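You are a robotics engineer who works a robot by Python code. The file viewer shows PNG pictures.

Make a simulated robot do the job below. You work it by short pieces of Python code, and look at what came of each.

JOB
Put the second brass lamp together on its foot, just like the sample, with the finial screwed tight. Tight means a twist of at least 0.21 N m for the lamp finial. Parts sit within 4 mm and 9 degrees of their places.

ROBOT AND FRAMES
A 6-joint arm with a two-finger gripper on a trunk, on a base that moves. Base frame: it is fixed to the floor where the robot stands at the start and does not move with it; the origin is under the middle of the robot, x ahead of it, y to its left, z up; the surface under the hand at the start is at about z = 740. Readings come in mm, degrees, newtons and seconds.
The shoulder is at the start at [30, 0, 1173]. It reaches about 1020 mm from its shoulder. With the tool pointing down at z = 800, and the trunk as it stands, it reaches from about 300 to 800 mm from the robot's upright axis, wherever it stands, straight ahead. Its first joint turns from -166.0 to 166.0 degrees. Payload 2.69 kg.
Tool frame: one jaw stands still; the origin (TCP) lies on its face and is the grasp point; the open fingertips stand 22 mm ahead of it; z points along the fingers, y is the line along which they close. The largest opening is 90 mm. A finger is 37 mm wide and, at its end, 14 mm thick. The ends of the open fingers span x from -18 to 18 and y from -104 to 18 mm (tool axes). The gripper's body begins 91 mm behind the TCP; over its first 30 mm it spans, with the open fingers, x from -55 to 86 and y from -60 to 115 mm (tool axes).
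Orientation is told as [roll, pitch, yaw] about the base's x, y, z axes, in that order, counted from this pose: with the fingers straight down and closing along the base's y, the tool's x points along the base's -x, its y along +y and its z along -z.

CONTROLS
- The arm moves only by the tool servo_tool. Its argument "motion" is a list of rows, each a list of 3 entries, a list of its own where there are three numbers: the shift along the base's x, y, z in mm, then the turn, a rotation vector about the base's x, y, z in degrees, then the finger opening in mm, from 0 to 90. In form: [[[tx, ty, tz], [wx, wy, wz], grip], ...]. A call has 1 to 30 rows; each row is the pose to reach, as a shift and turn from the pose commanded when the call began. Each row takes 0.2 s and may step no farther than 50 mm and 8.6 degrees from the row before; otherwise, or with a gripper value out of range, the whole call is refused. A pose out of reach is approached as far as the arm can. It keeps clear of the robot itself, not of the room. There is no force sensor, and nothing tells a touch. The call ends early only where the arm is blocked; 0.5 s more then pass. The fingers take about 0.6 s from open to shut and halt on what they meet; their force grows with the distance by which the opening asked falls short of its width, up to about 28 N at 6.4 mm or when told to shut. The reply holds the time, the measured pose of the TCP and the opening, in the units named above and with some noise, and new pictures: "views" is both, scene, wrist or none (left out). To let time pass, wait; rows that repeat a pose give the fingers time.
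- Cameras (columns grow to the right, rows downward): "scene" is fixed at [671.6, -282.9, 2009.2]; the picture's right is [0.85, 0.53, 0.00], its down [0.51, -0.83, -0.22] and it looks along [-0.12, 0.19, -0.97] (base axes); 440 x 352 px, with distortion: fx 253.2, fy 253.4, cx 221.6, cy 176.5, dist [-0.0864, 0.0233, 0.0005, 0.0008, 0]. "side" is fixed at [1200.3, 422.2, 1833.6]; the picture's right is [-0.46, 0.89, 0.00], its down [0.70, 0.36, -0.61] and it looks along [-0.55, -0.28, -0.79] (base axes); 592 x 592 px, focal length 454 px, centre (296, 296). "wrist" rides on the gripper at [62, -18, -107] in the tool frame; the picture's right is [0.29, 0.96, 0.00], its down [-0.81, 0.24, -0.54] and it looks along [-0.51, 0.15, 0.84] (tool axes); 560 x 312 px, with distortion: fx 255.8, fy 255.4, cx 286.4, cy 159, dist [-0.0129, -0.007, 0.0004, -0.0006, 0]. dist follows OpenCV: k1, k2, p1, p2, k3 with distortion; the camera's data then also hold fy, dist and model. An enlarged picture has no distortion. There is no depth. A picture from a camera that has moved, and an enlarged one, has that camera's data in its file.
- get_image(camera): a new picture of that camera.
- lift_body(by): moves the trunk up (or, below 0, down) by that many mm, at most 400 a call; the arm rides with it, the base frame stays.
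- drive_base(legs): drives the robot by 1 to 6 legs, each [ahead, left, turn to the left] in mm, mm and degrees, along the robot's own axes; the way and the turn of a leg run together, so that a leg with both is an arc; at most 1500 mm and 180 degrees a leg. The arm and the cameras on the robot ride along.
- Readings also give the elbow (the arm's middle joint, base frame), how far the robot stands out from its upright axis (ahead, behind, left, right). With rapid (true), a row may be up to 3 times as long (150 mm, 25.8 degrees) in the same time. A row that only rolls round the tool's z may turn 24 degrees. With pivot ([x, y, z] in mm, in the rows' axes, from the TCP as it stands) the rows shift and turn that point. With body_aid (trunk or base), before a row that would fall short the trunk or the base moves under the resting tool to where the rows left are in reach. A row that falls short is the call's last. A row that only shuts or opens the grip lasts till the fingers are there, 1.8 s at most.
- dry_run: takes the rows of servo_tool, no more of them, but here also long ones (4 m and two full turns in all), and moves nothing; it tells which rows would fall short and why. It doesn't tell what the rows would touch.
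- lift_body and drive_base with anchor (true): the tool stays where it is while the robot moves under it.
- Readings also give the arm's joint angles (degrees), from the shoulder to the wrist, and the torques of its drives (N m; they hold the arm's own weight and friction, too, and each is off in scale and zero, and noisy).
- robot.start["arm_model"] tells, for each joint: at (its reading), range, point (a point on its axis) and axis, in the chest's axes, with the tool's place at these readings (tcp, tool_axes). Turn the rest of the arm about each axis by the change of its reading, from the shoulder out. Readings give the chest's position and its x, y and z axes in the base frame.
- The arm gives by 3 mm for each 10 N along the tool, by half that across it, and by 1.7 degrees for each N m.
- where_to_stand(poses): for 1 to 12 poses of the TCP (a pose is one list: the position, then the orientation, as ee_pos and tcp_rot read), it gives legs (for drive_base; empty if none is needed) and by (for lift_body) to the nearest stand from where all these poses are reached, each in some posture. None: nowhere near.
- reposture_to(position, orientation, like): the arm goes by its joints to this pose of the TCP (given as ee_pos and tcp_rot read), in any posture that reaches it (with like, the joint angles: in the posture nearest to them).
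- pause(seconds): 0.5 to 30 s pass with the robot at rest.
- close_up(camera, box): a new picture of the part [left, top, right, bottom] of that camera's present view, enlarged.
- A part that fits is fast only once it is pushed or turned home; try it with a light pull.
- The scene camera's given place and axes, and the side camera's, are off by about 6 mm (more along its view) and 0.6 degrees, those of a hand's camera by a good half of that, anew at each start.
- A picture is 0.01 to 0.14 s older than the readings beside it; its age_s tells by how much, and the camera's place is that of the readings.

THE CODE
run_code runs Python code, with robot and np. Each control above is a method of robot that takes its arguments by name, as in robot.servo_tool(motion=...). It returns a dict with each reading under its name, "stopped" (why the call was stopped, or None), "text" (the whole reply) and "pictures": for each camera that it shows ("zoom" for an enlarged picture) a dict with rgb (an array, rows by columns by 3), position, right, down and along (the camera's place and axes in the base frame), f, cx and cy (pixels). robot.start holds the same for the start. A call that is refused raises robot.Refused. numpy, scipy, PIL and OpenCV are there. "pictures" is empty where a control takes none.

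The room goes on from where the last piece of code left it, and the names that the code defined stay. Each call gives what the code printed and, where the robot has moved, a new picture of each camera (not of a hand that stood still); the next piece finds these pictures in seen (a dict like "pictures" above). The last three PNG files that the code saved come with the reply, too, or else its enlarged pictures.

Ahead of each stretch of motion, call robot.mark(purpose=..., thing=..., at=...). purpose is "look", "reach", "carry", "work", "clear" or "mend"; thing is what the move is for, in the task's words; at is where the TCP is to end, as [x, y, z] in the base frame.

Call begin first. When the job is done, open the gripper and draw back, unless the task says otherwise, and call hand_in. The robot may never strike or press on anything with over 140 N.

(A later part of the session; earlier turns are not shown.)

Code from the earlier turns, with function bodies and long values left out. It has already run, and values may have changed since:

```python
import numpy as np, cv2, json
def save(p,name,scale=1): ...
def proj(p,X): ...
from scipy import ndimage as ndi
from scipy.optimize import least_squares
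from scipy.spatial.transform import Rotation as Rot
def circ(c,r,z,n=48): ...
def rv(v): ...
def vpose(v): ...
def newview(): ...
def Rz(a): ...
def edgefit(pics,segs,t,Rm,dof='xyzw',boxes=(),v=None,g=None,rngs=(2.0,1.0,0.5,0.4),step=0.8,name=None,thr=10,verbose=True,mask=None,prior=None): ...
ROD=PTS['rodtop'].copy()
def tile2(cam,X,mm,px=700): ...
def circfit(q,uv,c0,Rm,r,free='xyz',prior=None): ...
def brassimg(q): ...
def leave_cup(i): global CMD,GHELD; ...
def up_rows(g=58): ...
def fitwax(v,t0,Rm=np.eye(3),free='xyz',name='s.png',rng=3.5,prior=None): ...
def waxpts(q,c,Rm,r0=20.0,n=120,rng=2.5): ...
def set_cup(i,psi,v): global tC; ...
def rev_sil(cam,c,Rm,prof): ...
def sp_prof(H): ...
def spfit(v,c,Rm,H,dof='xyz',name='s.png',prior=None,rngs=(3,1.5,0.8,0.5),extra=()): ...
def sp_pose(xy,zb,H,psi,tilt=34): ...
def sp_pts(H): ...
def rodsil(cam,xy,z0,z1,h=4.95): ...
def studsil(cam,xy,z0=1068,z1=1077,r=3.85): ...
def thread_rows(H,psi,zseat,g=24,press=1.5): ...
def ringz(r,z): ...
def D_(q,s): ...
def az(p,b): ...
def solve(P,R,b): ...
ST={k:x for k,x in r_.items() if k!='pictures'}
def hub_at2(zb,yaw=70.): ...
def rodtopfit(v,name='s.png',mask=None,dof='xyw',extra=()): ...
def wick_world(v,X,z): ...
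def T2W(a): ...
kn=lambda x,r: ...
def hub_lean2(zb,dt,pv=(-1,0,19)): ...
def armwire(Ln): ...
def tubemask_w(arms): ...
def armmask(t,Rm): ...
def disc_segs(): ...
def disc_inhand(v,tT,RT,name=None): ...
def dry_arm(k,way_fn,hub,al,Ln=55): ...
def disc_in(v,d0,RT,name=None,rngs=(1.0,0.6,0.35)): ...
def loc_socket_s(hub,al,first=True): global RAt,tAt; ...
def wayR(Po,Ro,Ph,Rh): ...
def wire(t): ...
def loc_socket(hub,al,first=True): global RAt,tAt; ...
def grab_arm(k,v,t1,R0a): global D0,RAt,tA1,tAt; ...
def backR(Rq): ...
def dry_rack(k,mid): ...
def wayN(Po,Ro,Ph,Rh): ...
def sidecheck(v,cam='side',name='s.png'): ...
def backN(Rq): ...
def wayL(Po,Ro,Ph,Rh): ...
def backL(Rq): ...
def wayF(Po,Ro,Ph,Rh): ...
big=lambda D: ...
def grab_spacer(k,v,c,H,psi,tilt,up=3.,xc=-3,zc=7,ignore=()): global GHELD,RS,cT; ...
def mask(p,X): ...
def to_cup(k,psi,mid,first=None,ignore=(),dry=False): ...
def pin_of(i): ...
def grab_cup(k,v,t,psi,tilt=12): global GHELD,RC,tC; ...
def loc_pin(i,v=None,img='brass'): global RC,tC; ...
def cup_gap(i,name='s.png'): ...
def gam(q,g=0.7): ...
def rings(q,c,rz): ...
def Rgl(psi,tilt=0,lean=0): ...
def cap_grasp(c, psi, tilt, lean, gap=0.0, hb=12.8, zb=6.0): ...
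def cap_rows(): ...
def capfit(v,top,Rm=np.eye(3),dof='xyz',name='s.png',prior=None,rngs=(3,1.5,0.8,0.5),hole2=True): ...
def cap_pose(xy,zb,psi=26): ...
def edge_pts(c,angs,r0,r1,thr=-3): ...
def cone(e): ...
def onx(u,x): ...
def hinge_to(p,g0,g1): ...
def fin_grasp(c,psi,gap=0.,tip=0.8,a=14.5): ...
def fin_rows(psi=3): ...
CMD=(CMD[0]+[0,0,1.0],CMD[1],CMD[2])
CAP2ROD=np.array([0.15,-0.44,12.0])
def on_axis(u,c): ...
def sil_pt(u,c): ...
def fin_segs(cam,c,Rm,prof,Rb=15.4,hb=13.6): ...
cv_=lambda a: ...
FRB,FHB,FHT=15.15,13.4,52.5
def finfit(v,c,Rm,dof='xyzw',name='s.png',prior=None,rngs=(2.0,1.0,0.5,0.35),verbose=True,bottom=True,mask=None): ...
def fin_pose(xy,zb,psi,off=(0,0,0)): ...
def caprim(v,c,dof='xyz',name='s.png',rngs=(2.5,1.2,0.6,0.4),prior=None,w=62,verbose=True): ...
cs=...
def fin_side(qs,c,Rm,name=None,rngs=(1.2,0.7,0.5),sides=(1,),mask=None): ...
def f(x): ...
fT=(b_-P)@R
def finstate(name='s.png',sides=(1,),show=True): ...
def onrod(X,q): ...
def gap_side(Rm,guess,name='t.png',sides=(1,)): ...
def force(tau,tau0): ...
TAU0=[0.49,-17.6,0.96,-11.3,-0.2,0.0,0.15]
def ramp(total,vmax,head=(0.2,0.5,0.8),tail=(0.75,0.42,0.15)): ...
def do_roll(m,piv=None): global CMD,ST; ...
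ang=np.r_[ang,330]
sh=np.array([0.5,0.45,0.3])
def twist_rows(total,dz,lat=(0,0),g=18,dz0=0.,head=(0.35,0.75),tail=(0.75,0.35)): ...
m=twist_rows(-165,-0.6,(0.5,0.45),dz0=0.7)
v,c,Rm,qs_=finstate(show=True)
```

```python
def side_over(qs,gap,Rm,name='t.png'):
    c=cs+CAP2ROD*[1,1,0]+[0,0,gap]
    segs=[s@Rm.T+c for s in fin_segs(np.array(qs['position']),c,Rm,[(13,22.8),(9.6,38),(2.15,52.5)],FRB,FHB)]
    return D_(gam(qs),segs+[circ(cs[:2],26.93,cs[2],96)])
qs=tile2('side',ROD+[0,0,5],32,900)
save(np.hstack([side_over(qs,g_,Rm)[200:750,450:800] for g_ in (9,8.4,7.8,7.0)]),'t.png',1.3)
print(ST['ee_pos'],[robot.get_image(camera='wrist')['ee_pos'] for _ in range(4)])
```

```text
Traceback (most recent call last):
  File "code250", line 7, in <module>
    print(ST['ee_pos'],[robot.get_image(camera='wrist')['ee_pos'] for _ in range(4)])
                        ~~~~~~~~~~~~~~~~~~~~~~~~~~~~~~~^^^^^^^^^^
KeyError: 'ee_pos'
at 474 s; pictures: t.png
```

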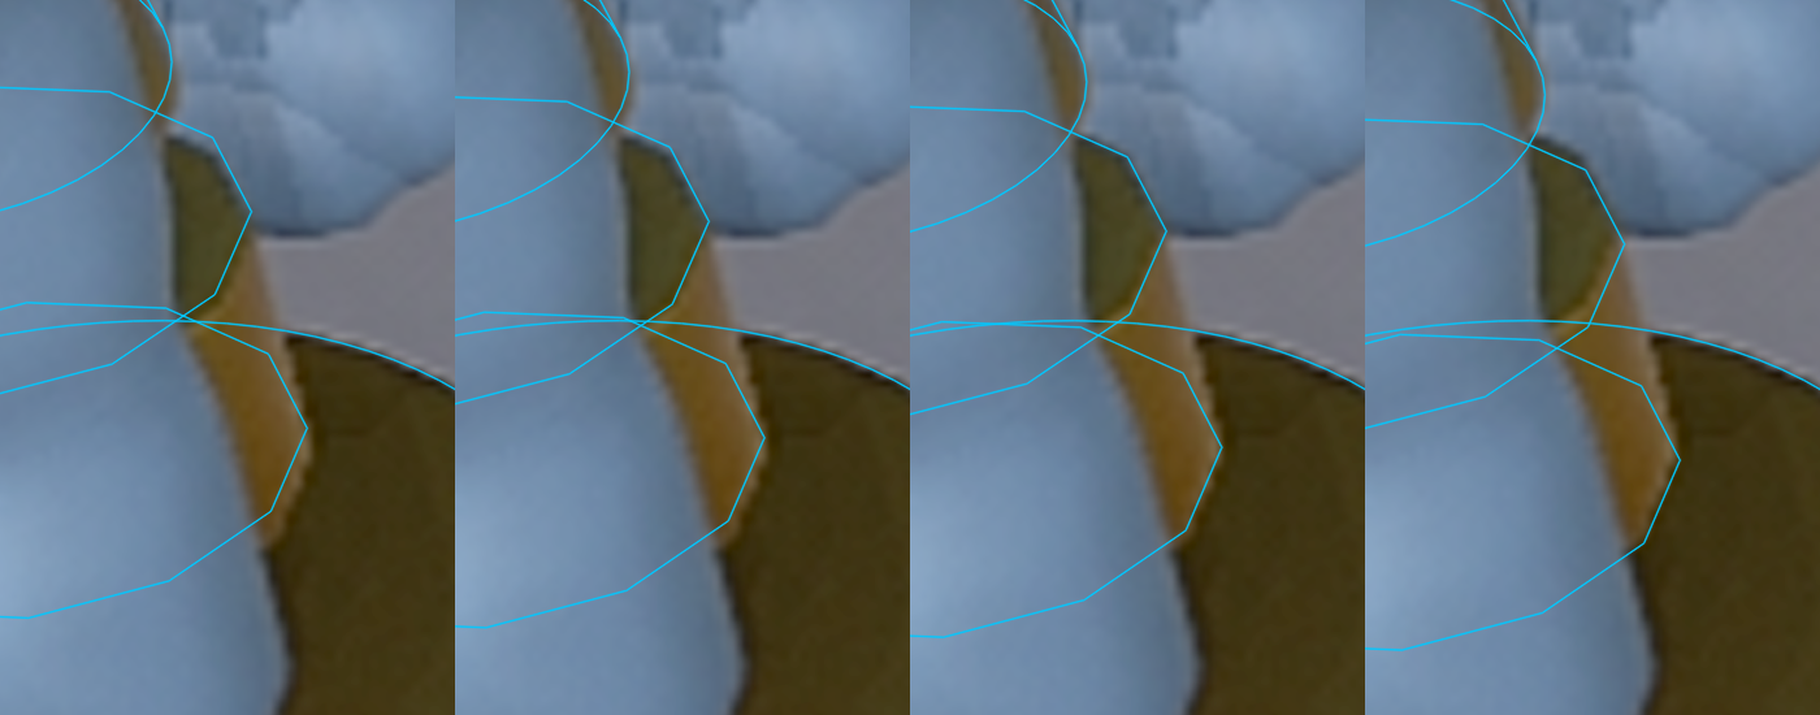

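```python
m=twist_rows(-165,-1.375,(0.0,0.45),dz0=0.6)
robot.mark(purpose='work',thing='finial',at=[float(x) for x in fin_pose(ROD,ROD[2]-5.8,98-330)[0]])
ok=do_roll(m)
print('force',force(ST['joint torques'],TAU0))
v,c,Rm,qs_=finstate(show=False)
qs=tile2('side',ROD+[0,0,15],45,800);save(np.hstack([side_over(qs,g_,Rm)[:,130:700] for g_ in (6.25,)]+[gam(qs)['rgb'][:,130:700]]),'t.png')
```

```text
t 478.4 pos [341.3, -435.9, 1092.9] cmd [ 340.6 -434.8 1091.7] grip 28.4 q [70.2, 13.5, 0.0, 92.5, -0.1, 73.8, 161.4] tau [0.85, -16.9, 0.7, -8.04, -0.33, 0.41, 0.16] stopped None
force [-1.38  2.   -4.44]
edgefit [ 351.87 -427.57 1073.23] [142.42   0.22   0.08] moved [ 0.02  0.14 -0.66] n [233] med 0.06 sd [0.11 0.1  0.43 0.19 0.12 0.03]
in tool [ -0.43 -14.17  20.68] axis [-0.13  0.2 ] by readings [ 0.55 -0.49 -5.6 ]
at 478 s; pictures: scene, wrist, side, s.png, t.png
```

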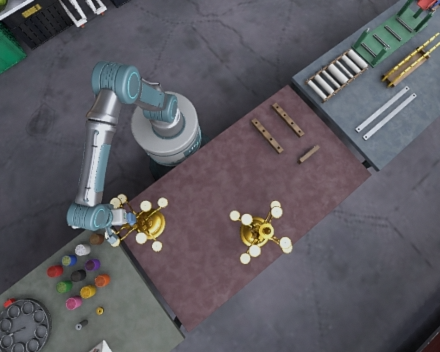

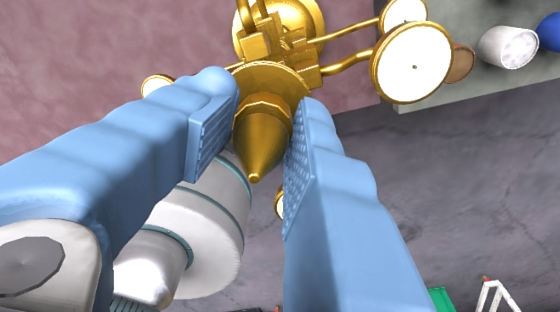

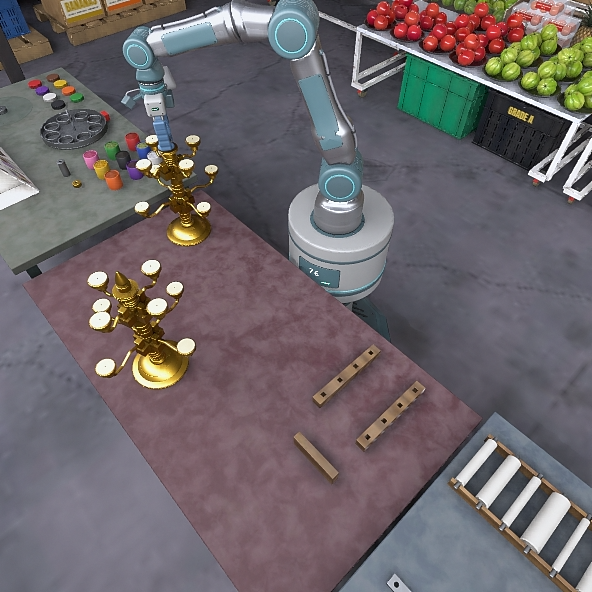

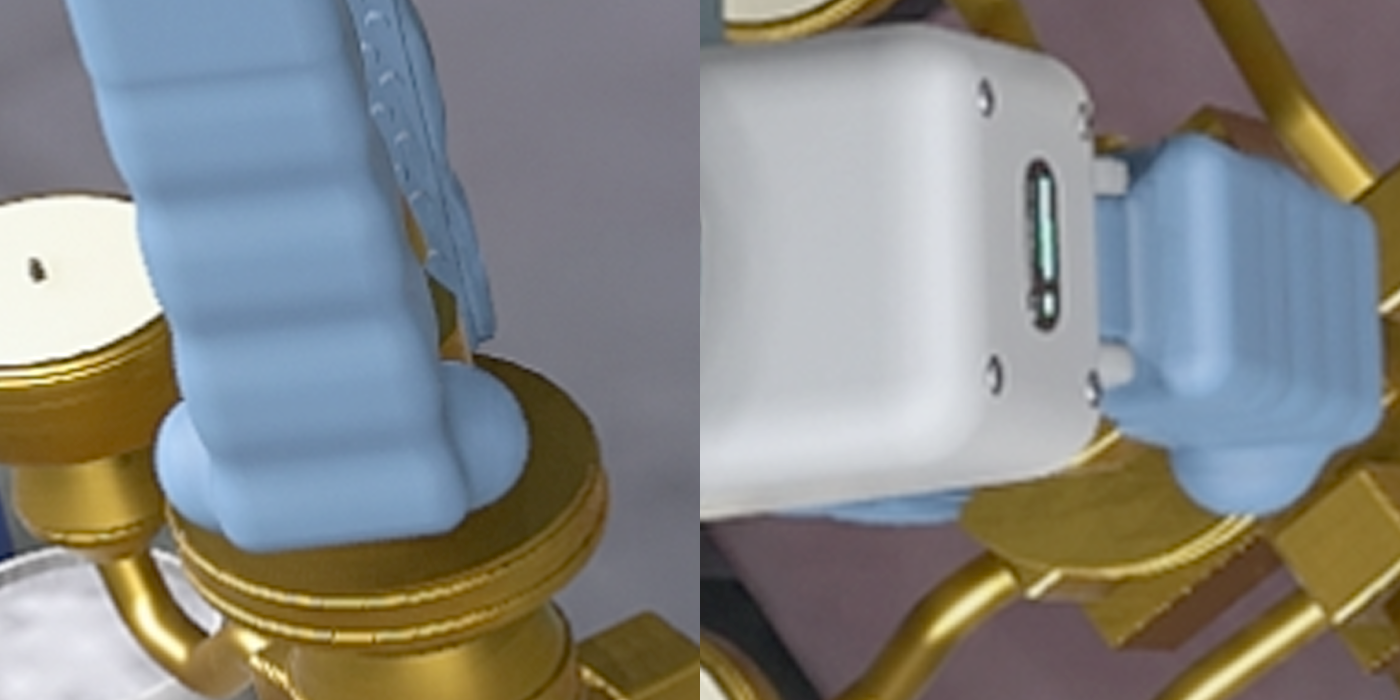

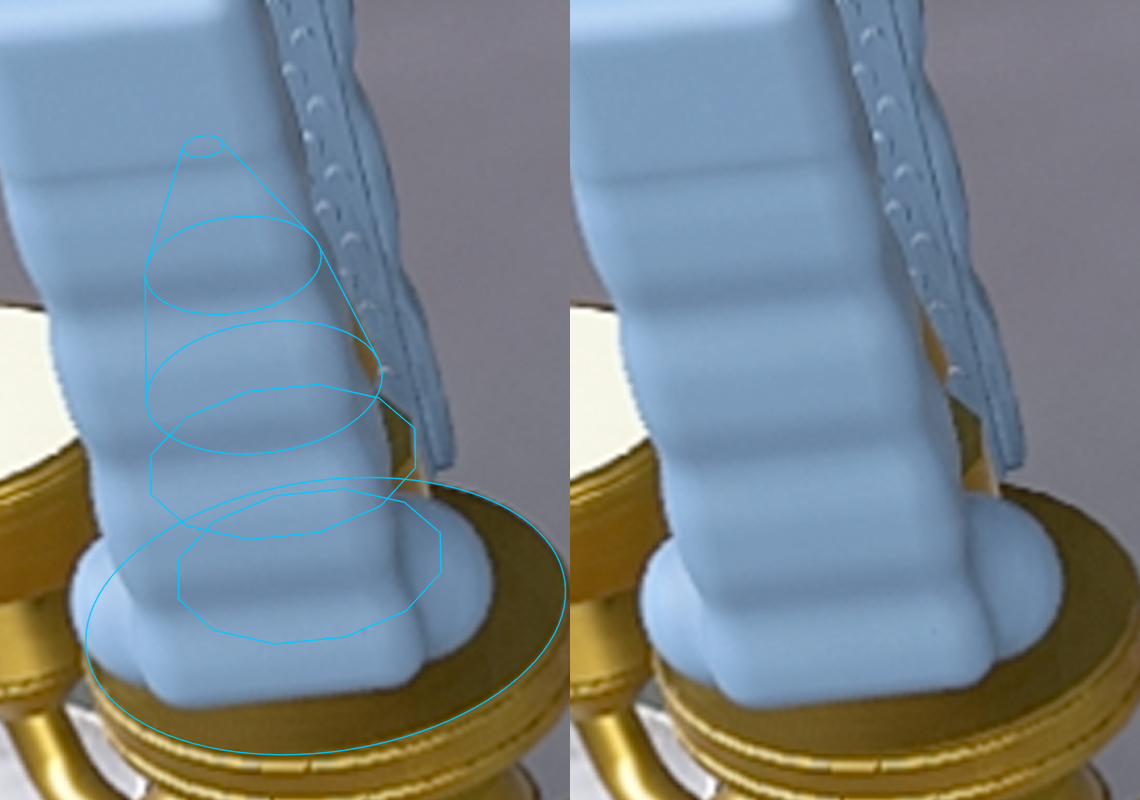

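```python
def wind_back(total,dz=0.,lat=(0,0),g=38,d=3.3,dend=0.6):
    # the held point fT leaves the finial's axis by d along the tool's y, so that the fixed pad clears the corners
    u=ramp(total,8.5,(0.35,0.75),(0.75,0.35))*total;n=len(u)
    ang=np.r_[0,0,u,total];ds=np.r_[0,1.6,3.0,np.full(n-3,d),d-0.5,d-1.6,dend];k=np.clip(np.arange(len(ang))/2.,0,1)
    Pc,Rc=CMD[:2];X0=Pc+Rc@fT
    W=[(X0+np.r_[lat,dz]*b+Rz(a)@Rc[:,1]*e,a) for a,e,b in zip(ang,ds,k)]
    parts=[W] if len(W)<=30 else [W[:len(W)//2],W[len(W)//2:]];a0=0
    for Wp in parts:
        Xc=CMD[0]+CMD[1]@fT
        if not do_roll([[[float(x) for x in X_-Xc],[0.,0.,float(a-a0)],g] for X_,a in Wp]): return False
        a0=Wp[-1][1]
    return True
robot.mark(purpose='reach',thing='finial',at=[float(x) for x in fin_pose(ROD,1066.8+6.25,98)[0]])
RmF=Rm.copy()
wind_back(330,dz=0.9,lat=(0.1,-0.15))
v=newview();P,R=vpose(v);c,Rm=finfit(v,P+R@(fT+[0,-0.6,0]),Rz(98+14.1),'xyzw',name='s.png',rngs=(1.5,0.8,0.5,0.35));print('in tool',(c-P)@R,fT)
gap_side(Rm,6.25);None
```

```text
t 483.7 pos [369.3, -421.7, 1093.3] cmd [ 367.9 -420.1 1092.6] grip 38.3 q [66.6, 13.0, 0.0, 93.3, 0.0, 73.5, 4.4] tau [0.48, -18.14, 0.76, -10.56, -0.12, -0.07, 0.17] stopped None
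t 488.6 pos [337.4, -430.5, 1091.7] cmd [ 337.1 -428.4 1092.6] grip 38.3 q [70.4, 12.7, 0.0, 93.8, 0.1, 73.4, -168.6] tau [0.12, -17.86, 0.73, -10.79, -0.28, -0.07, 0.16] stopped None
edgefit [ 352.16 -427.78 1074.22] [113.94   0.     0.  ] moved [-0.19  0.85  1.31] n [232] med 0.07 sd [0.07 0.14 0.33 1.83]
in tool [ -1.19 -14.61  18.71] [ -0.33 -14.07  20.02]
edgefit [ 351.4  -427.49 1074.6 ] [113.94   0.     0.  ] moved [ 0.   -0.    1.52] n [104] med 0.11 sd [0.08 0.08 0.11]
gap (np.float64(7.774660370872425), array([ 0., -0.]))
at 489 s; pictures: scene, wrist, side, s.png, t.png
```

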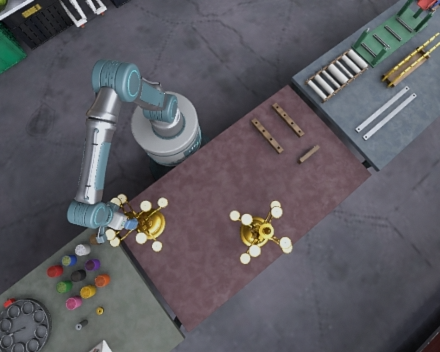

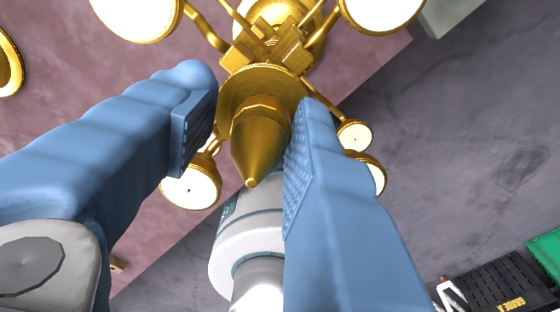

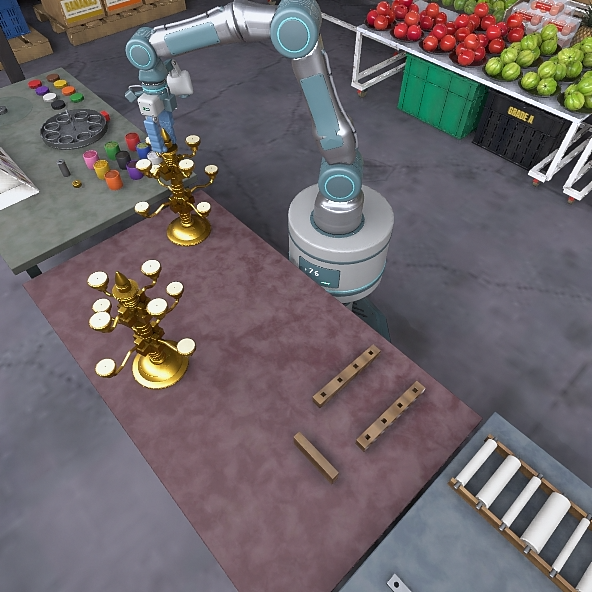

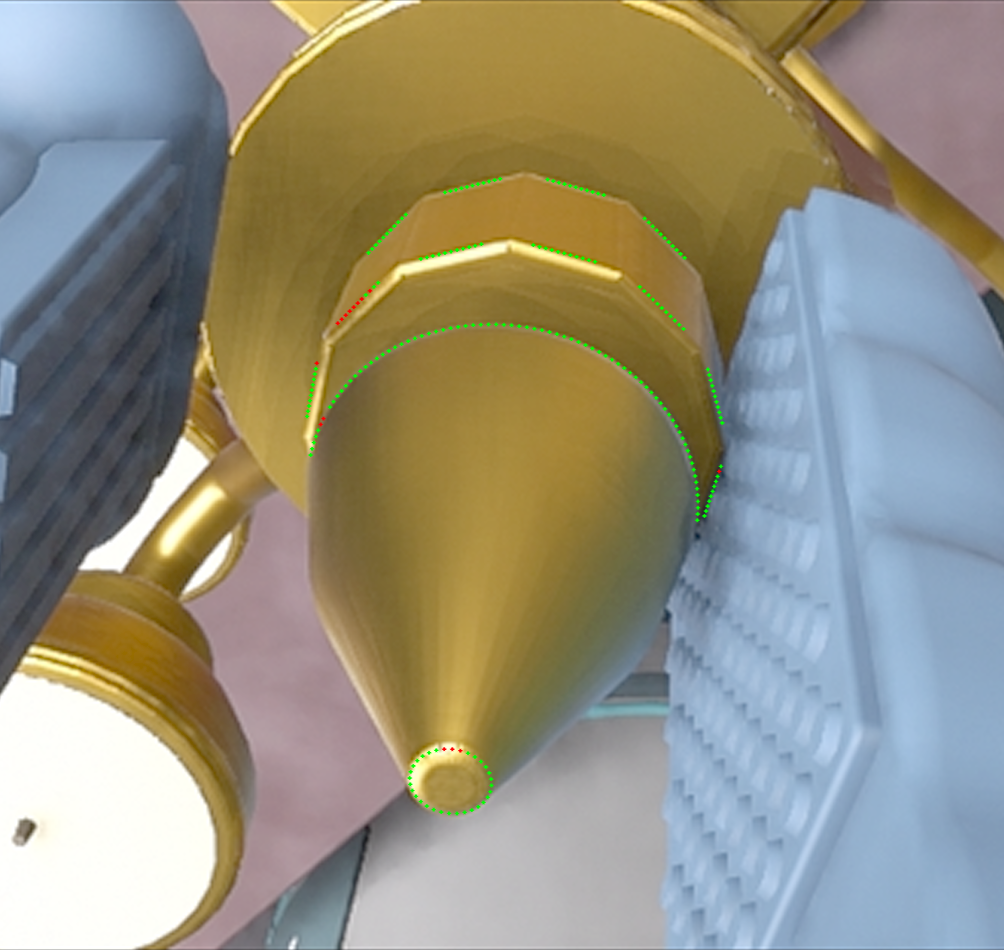

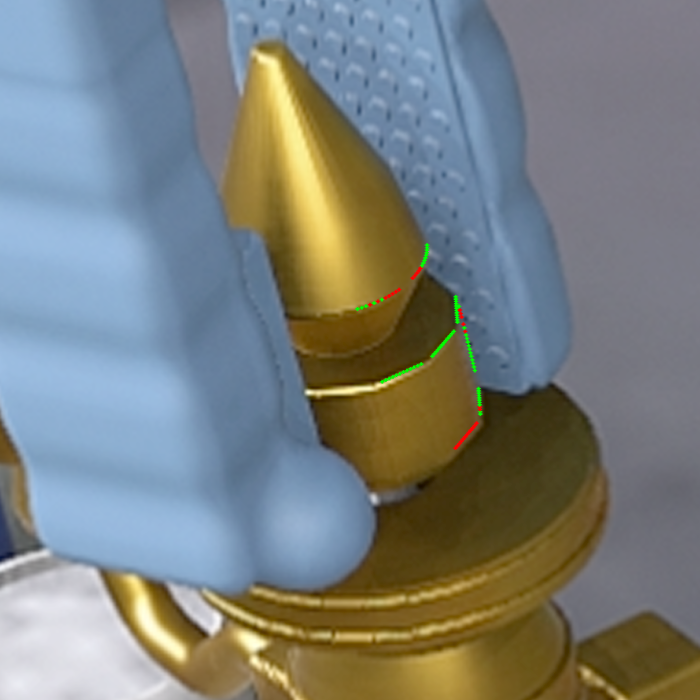

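```python
AX=np.array([351.5,-426.05]);print('cmd axis',CMD[0]+CMD[1]@(fT+[0,-0.6,0]))
fT=np.array([-1.15,-14.07,18.75]);RF=vpose(v)[1].T@Rm
def screw(total,dz,dz0=0.,g=18,close=False,head=(0.35,0.75),tail=(0.75,0.35)):
    X=CMD[0]+CMD[1]@fT;m=twist_rows(total,dz,AX-X[:2],g,dz0,head,tail)
    if close:
        if len(m)<30: m=[[[0.,0.,0.],[0.,0.,0.],g]]+m
        else: do_roll([[[0.,0.,0.],[0.,0.,0.],g]])
    ok=do_roll(m);print('force',force(ST['joint torques'],TAU0),'cmd gap',(CMD[0]+CMD[1]@fT)[2]-1066.83);return ok
robot.mark(purpose='work',thing='finial',at=[float(x) for x in fin_pose(ROD,1066.8+5,98-330)[0]])
print(len(twist_rows(-230,0)))
screw(-230,-1.4,dz0=-0.3,close=True)
v,c,Rm,qs_=finstate(show=False);gap_side(Rm,6.5,sides=(1,-1));None
```

```text
cmd axis [ 351.54 -426.06 1072.56]
29
t 495.4 pos [362.6, -435.5, 1091.7] cmd [ 362.7 -434.6 1090.9] grip 28.5 q [68.0, 14.7, 0.0, 91.2, 0.2, 74.0, 63.6] tau [0.63, -18.1, 0.78, -10.4, -0.29, -0.51, 0.18] stopped None
force [ 0.25 -1.55 -1.31] cmd gap 5.290518617320231
edgefit [ 351.61 -427.6  1073.44] [-115.98    0.2    -0.01] moved [0.17 0.38 0.03] n [230] med 0.06 sd [0.12 0.11 0.41 0.12 0.16 0.03]
in tool [ -0.75 -14.19  18.72] axis [-0.08 -0.19] by readings [ 0.3  -0.51 -5.39]
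edgefit [ 351.38 -427.46 1073.13] [-115.98    0.2    -0.01] moved [-0.02  0.03 -0.2 ] n [211] med 0.22 sd [0.12 0.14 0.13]
gap (np.float64(6.296918961355232), array([-0.02,  0.02]))
at 495 s; pictures: scene, wrist, side, s.png, t.png
```

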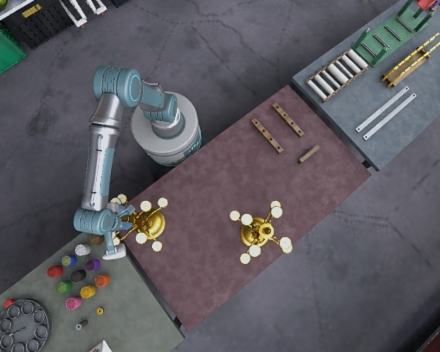

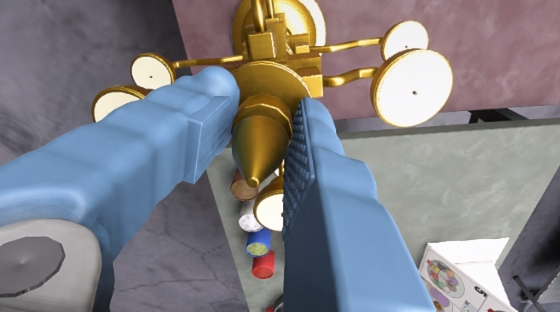

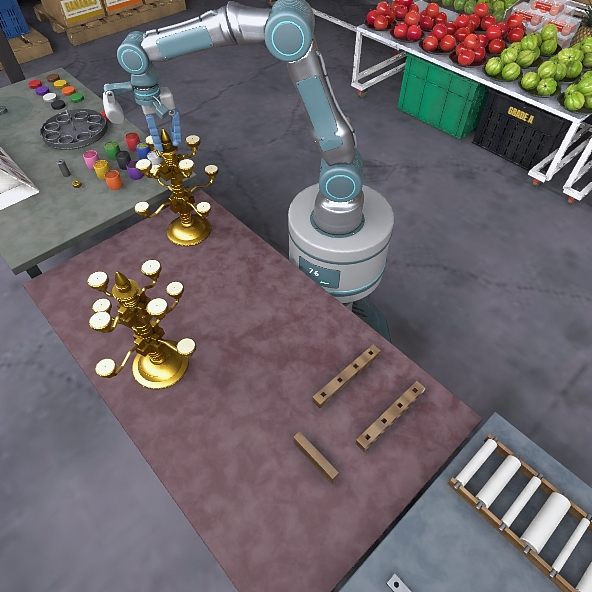

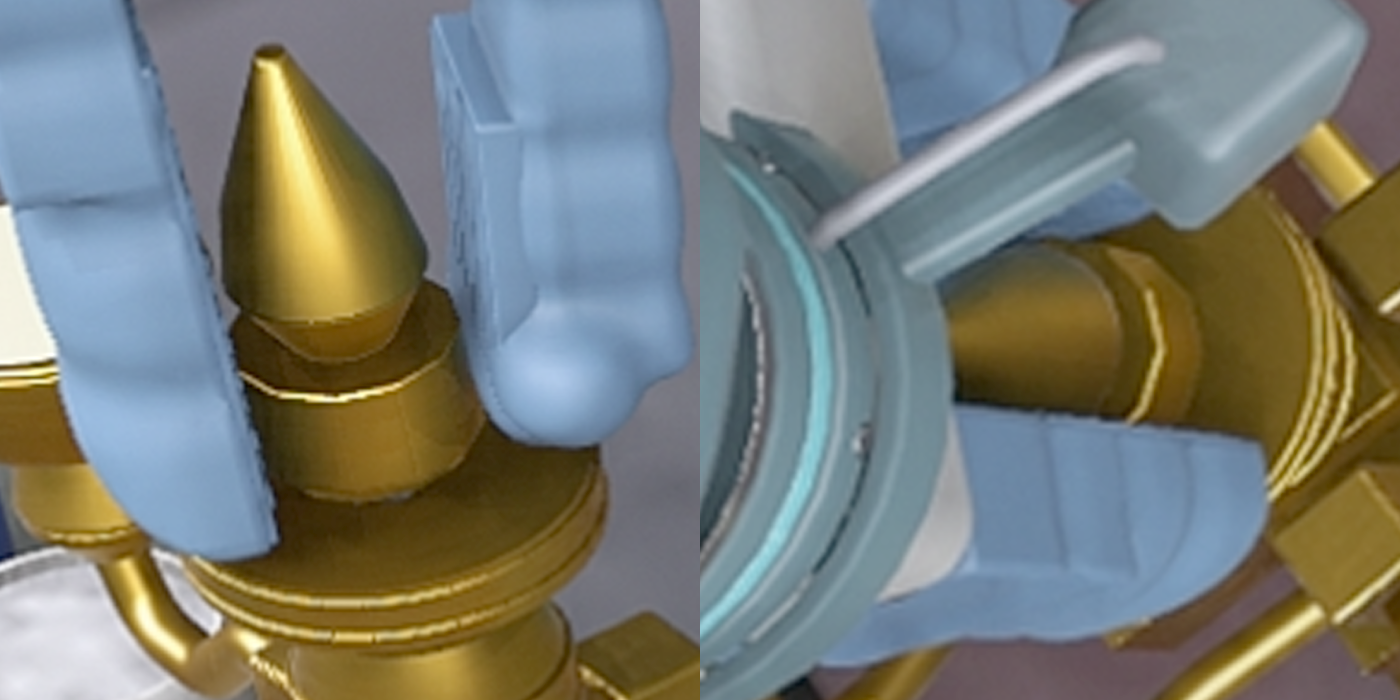

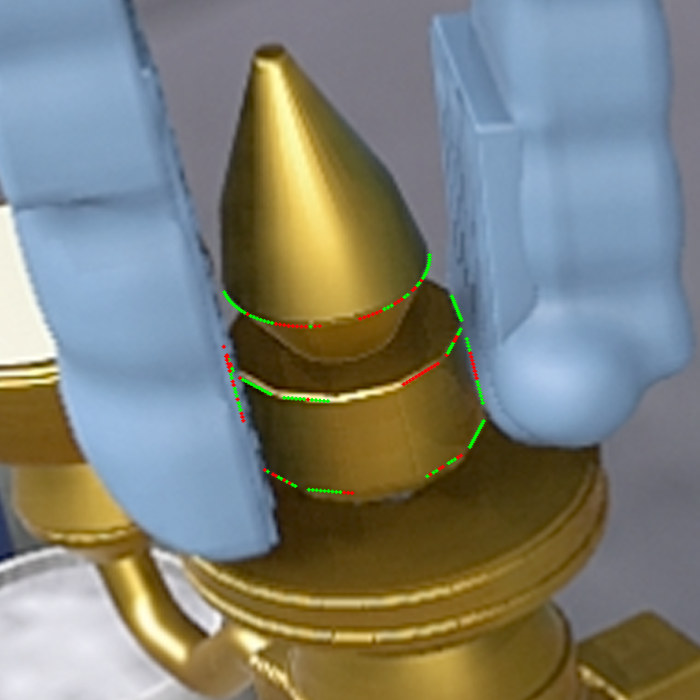

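```python
SAM=np.array([814.5,-190.3,1066.8])
def tipheight(top,hguess,name=None,fitcap=True):
    qs=tile2('side',top+[0,0,22],42,900);g=gam(qs,0.7)
    a0=np.arctan2(*(np.array(qs['position'])-top)[1::-1]);a=a0+np.radians(np.linspace(-115,115,81))
    ct_=edgefit([g],[np.c_[26.93*np.cos(a),26.93*np.sin(a),np.zeros(81)]],top,np.eye(3),'xy',(),None,rngs=(2,1,0.5,0.3),step=0.5,thr=3,verbose=False)[0] if fitcap else top
    return qs,ct_
qsS,ctS=tipheight(SAM,54);qsL,ctL=tipheight(cs,60,fitcap=False);print(ctS,ctL)
ims=[]
for q_,ct_ in ((qsS,ctS),(qsL,ctL+CAP2ROD*[1,1,0])):
    ims.append(D_(gam(q_,0.7),[circ(ct_[:2],26.93,ct_[2],96)]+[circ(ct_[:2],2.15,ct_[2]+h,24) for h in (50,55,60)]))
save(np.hstack(ims),'s.png')
```

```text
[ 816.41 -190.09 1066.8 ] [ 351.24 -427.05 1066.83]
at 495 s; pictures: s.png
```

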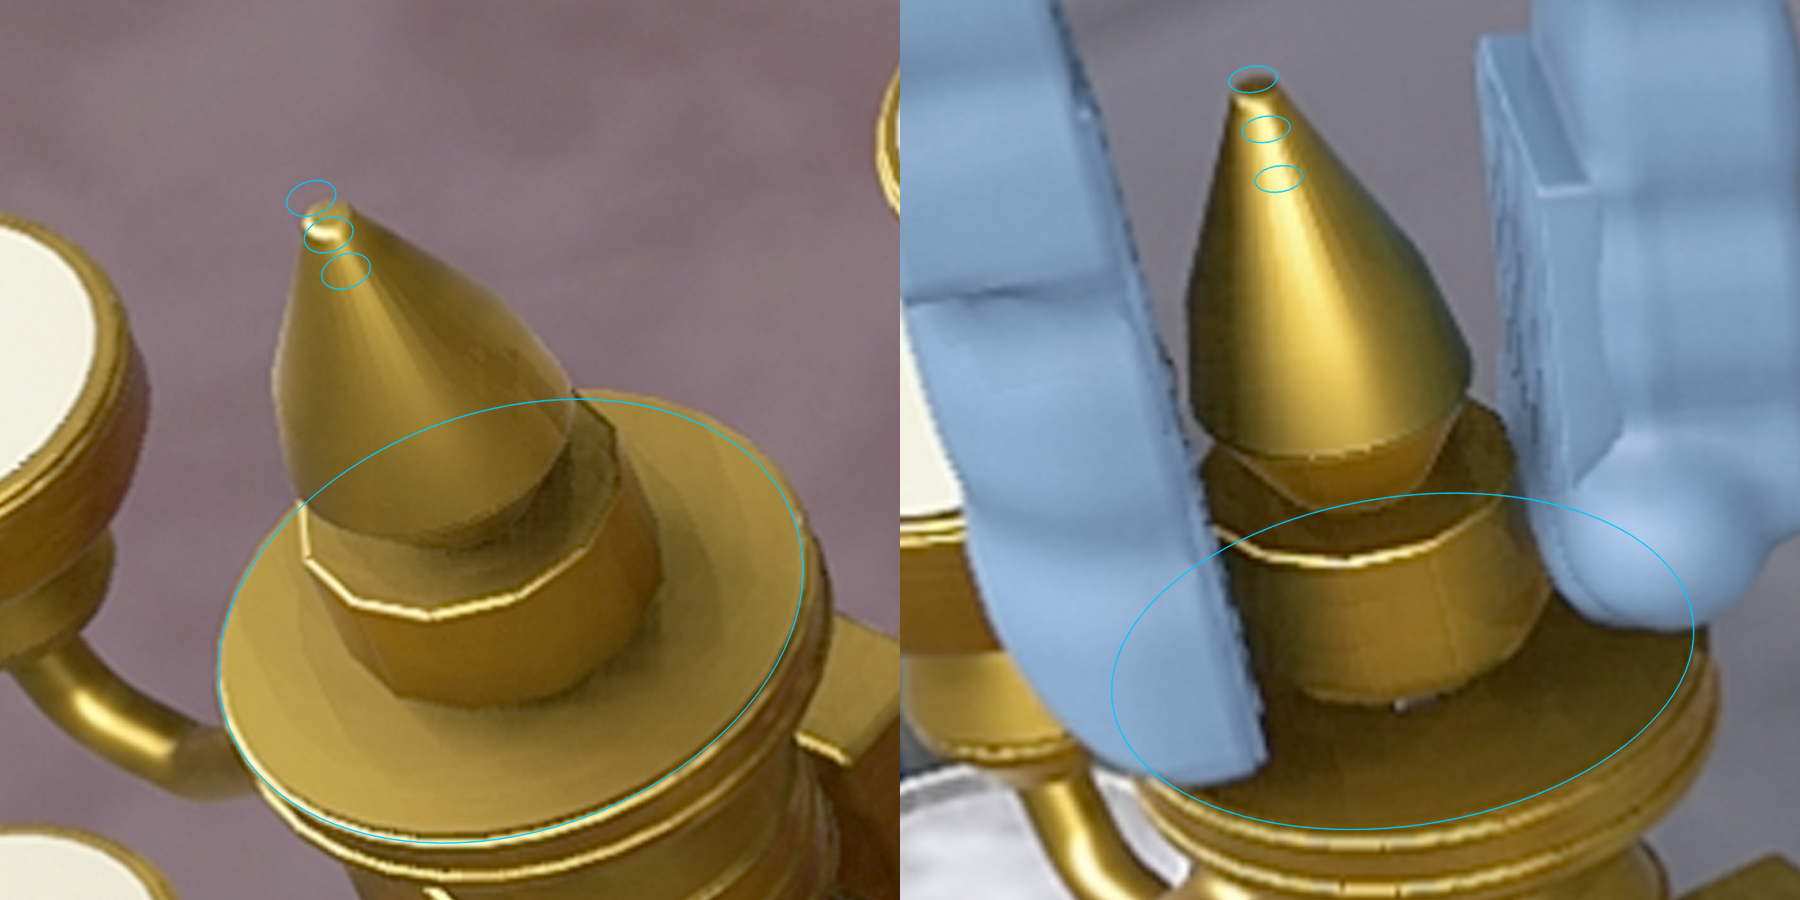

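```python
uvc=np.array([(218,680),(620,389),(690,404),(760,448),(804,530),(450,836),(330,810),(250,752),(600,818),(700,762)],float)
c0_,rr,_,e=circfit(qsS,uvc,ctS.copy(),np.eye(3),26.93,free='xy');print(c0_,e)
ctS,_=edgefit([gam(qsS,0.7)],[circ([0,0],26.93,0,120)],c0_,np.eye(3),'xy',(),None,rngs=(0.4,0.3),step=0.5,thr=3)
def fitfin(q,ct_,topc,botc,tipc,k0b):
    best=None
    for y0 in range(0,360,30):
      for sg in (1,-1):
        def f(x):
            yaw,Rb,z0,z1,ht=x
            ring=lambda n,k,z:ct_+np.c_[Rb*np.cos(np.radians(yaw+sg*30*(k+np.arange(n)))),Rb*np.sin(np.radians(yaw+sg*30*(k+np.arange(n)))),np.full(n,z)]
            return np.r_[(proj(q,ring(len(topc),0,z1))-topc).ravel(),(proj(q,ring(len(botc),k0b,z0))-botc).ravel(),(proj(q,ct_+[0,0,ht])-tipc).ravel()]
        s=least_squares(f,[y0,15,2,15,56])
        if s.x[1]>0 and (best is None or s.cost<best.cost): best=s
    print(best.x.round(2),np.sqrt(2*best.cost/len(best.fun)));return best.x
xs=fitfin(qsS,ctS,np.array([(300,500),(306,558),(354,604),(432,617),(519,597),(586,550)],float),np.array([(340,645),(396,695),(472,708),(556,690),(622,642),(663,580),(656,520)],float),np.array([327,219.]),1)
save(gam(qsL,0.6)['rgb'][380:760,270:690],'t.png',2.4)
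save(D_(gam(qsS,0.7),[circ(ctS[:2],26.93,ctS[2],96)]),'s.png')
```

```text
[ 815.12 -190.69 1066.8 ] 0.25121256490969124
edgefit [ 815.38 -190.62 1066.8 ] [0. 0. 0.] moved [0.26 0.07 0.  ] n [237] med 0.06 sd [0.05 0.05]
[299.44  14.92   3.59  16.79  55.87] 2.679627455433198
at 495 s; pictures: t.png, s.png
```

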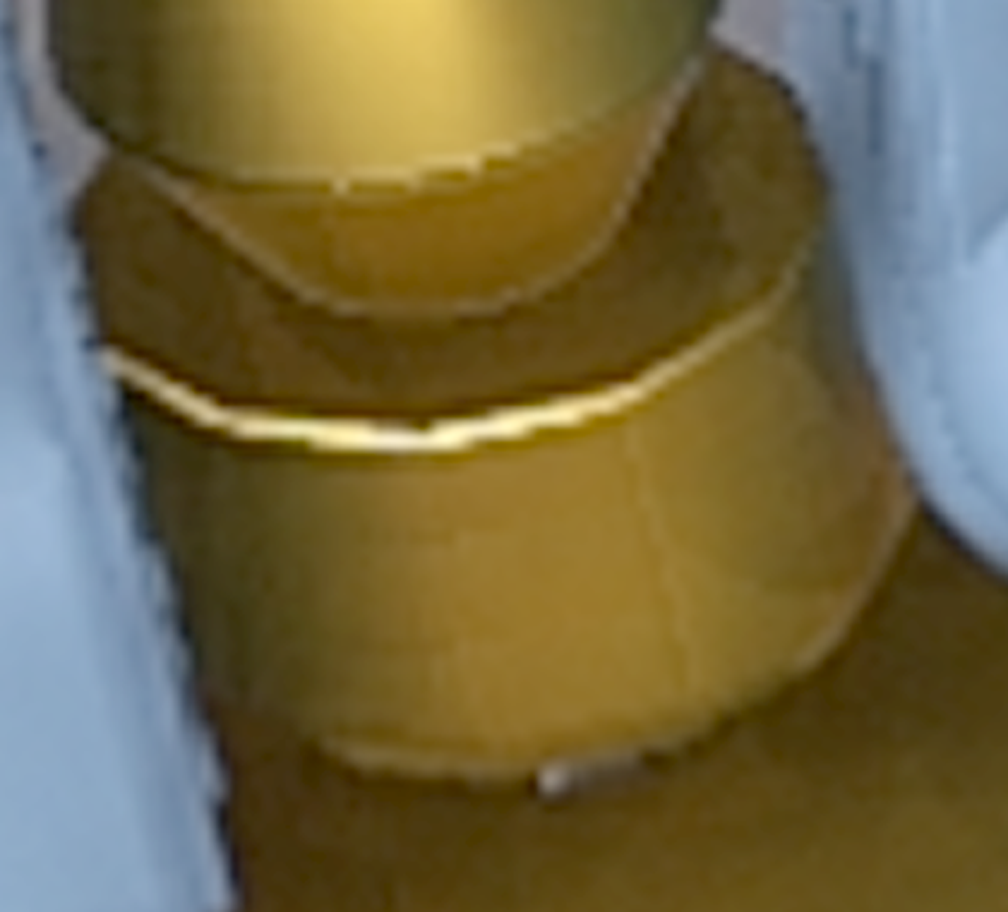

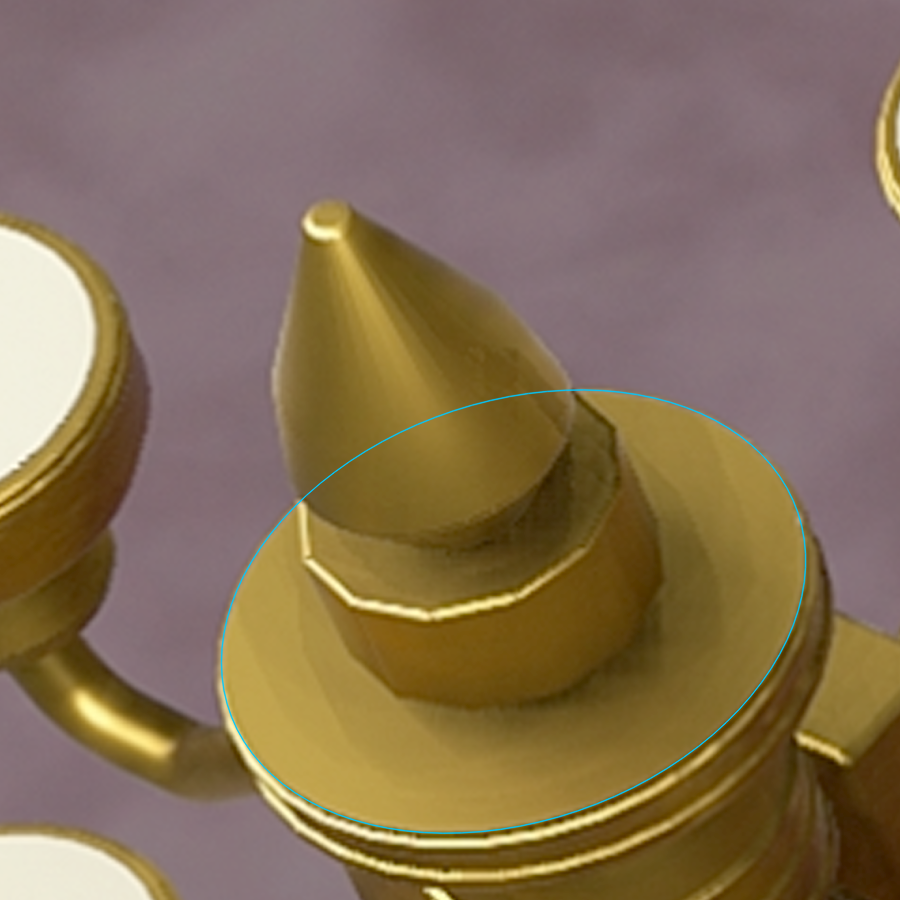

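```python
robot.mark(purpose='work',thing='finial',at=[float(x) for x in fin_pose(ROD,1066.8+6.7,98-330)[0]])
screw(-100,-0.35,dz0=0.9)
robot.mark(purpose='reach',thing='finial',at=[float(x) for x in fin_pose(ROD,1066.8+7.7,98)[0]])
wind_back(330,dz=1.5,d=3.8,g=39)
def tip_side(name='t.png'):
    qs=tile2('side',cs+[0,0,22],42,900);g=gam(qs,0.7);im=np.asarray(g['rgb']).astype(float);b=cv2.GaussianBlur(im[...,0]+im[...,1]*0.5-1.5*im[...,2],(0,0),1.5)
    ax=cs+CAP2ROD*[1,1,0];hs=np.arange(50,64,0.02);uv=np.array([proj(qs,ax+[0,0,h])[0] for h in hs]);s=np.mean([ndi.map_coordinates(b,[uv[:,1]-0.2*dx,uv[:,0]+dx],order=1) for dx in(-6,-3,0,3,6)],axis=0)
    bg=s[-30:].mean();k=np.where(s>bg+18)[0].max();save(g['rgb'],name);return hs[k]
def after_wind(psi):
    v=newview();P,R=vpose(v);c,Rm=finfit(v,P+R@(fT+[0,-0.6,1]),Rz(psi+14.1),'xyzw',name='s.png',rngs=(1.5,0.8,0.5,0.35));print('in tool',(c-P)@R,'by readings',c-ROD,'tip outline',tip_side());return v,c,Rm
v,c,Rm=after_wind(98);gap_side(Rm,6.7,name=None);None
```

```text
t 498.5 pos [340.7, -437.2, 1090.9] cmd [ 341.1 -435.6 1091.4] grip 28.5 q [70.1, 13.6, 0.0, 92.8, -0.1, 73.4, 161.9] tau [-1.9, -20.01, 0.93, -10.82, 0.79, 0.09, 0.2] stopped None
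force [3.87 2.48 1.97] cmd gap 5.8405186173201855
t 503.6 pos [368.4, -421.7, 1092.4] cmd [ 368.  -419.2 1092.9] grip 38.5 q [66.7, 12.9, 0.0, 93.5, 0.0, 73.5, 4.3] tau [0.56, -17.88, 0.95, -10.92, -0.18, -0.05, 0.18] stopped None
t 508.3 pos [336.0, -430.4, 1092.8] cmd [ 337.1 -429.2 1092.9] grip 38.5 q [70.5, 12.5, 0.0, 93.9, 0.1, 73.5, -168.8] tau [0.51, -17.93, 0.66, -10.33, -0.15, -0.14, 0.16] stopped None
edgefit [ 351.58 -427.82 1072.41] [112.64   0.     0.  ] moved [ 1.11 -1.02 -1.43] n [231] med 0.08 sd [0.06 0.16 0.4  1.83]
in tool [  0.02 -15.63  21.18] by readings [ 0.26 -0.73 -6.42] tip outline 60.44000000000163
edgefit [ 351.39 -427.47 1073.51] [112.64   0.     0.  ] moved [-0.    0.02 -0.02] n [105] med 0.15 sd [0.09 0.09 0.09]
gap (np.float64(6.673115493453452), array([-0.01,  0.01]))
at 508 s; pictures: scene, wrist, side, s.png, t.png
```

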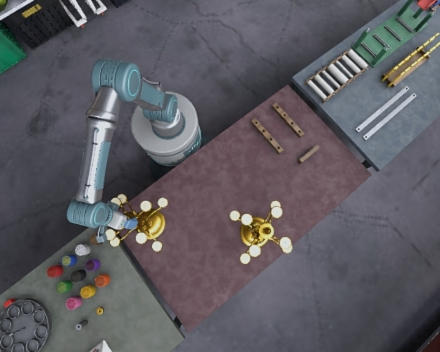

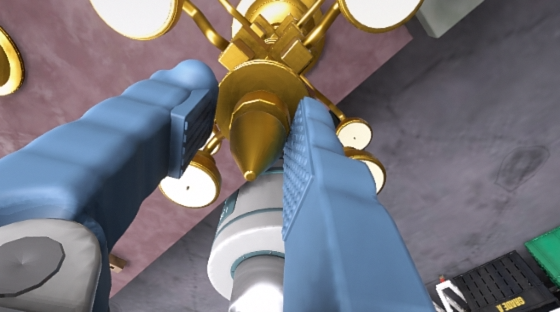

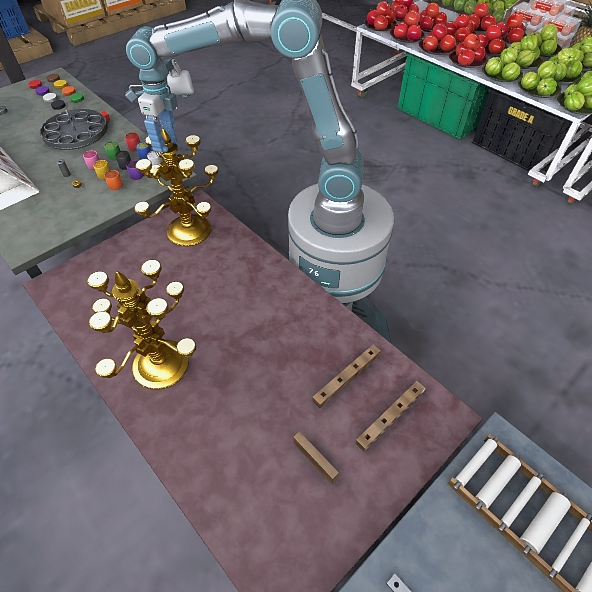

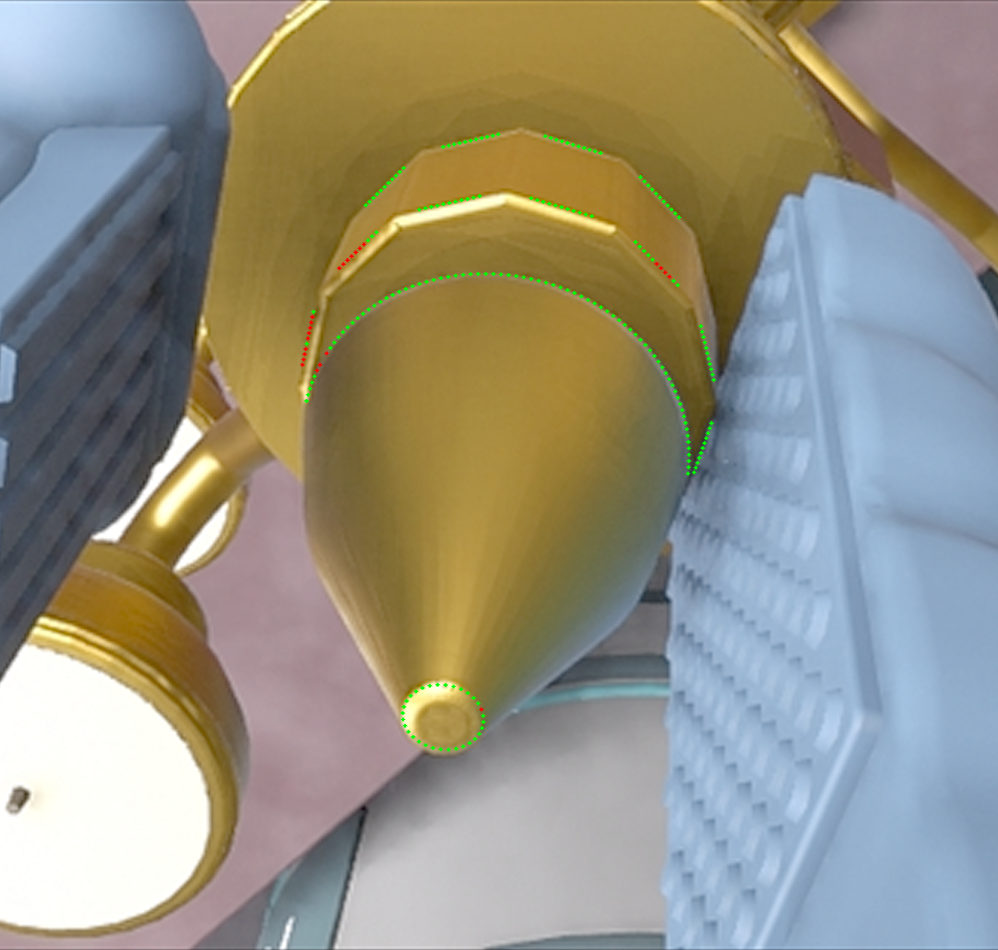

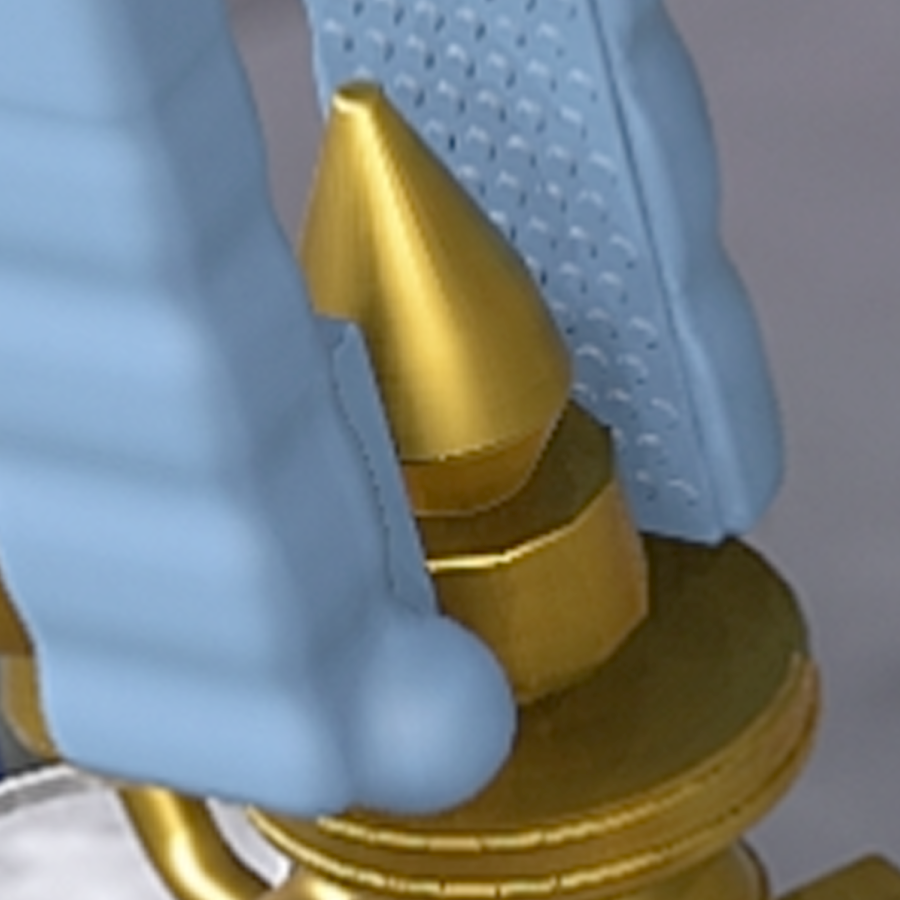

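```python
def stroke(v,c,Rm,total,first=None,dz0=-0.3):
    global fT,RF
    P,R=vpose(v);t_=(c-P)@R;gap=max(0,-t_[1]-14.6);RF=R.T@Rm;ey=CMD[1][:,1]
    fT=np.array([t_[0],-14.07,t_[2]-0.2]);s0=-ey*(gap+0.1);X=CMD[0]+CMD[1]@fT
    a1=first or (total if abs(total)<=220 else total/2)
    u=ramp(a1,8.5,(0.35,0.75),(0.75,0.35));k=np.clip(np.arange(1,len(u)+1)/3.,0,1);s1=np.r_[AX-X[:2],dz0]
    m=[[[float(x) for x in s0],[0.,0.,0.],31],[[float(x) for x in s0],[0.,0.,0.],18]]+[[[float(x) for x in s0+(s1-s0)*b+[0,0,a1*a*1.25/360]],[0.,0.,float(a1*a)],18] for a,b in zip(u,k)]
    if not do_roll(m): return False
    print('force',force(ST['joint torques'],TAU0))
    if a1!=total and first is None: return screw(total-a1,(total-a1)*1.25/360)
    return True
robot.mark(purpose='work',thing='finial',at=[float(x) for x in fin_pose(ROD,1066.8+5.5,98-330)[0]])
stroke(v,c,Rm,-330)
v=newview();P,R=vpose(v);c,Rm=finfit(v,P+R@fT,R@RF,'xyzw',name='s.png',rngs=(0.8,0.5,0.35));print('in tool',(c-P)@R,'yaw in hand',Rot.from_matrix(RF.T@R.T@Rm).as_rotvec(degrees=True),'by readings',c-ROD)
```

```text
t 513.9 pos [365.1, -421.3, 1092.6] cmd [ 364.5 -420.6 1092. ] grip 28.3 q [67.2, 13.0, 0.0, 93.4, 0.3, 73.5, -0.4] tau [2.01, -17.46, 0.81, -11.31, -0.62, -0.83, 0.15] stopped None
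force [-0.87 -3.77 -1.24]
t 518.5 pos [340.1, -437.2, 1091.3] cmd [ 340.4 -434.7 1091.5] grip 28.3 q [70.2, 13.4, 0.0, 92.9, -0.1, 73.4, 161.5] tau [0.24, -17.62, 0.6, -9.8, -0.03, 0.27, 0.05] stopped None
force [ 0.13  1.6  -1.58] cmd gap 3.660734778744427
edgefit [ 351.61 -428.74 1071.07] [143.     0.11   0.12] moved [ 0.12 -0.05 -0.03] n [233] med 0.07 sd [0.11 0.11 0.39 1.69]
in tool [  0.13 -14.14  21.01] yaw in hand [-0.    0.    0.29] by readings [ 0.3  -1.65 -7.76]
at 519 s; pictures: scene, wrist, side, s.png
```

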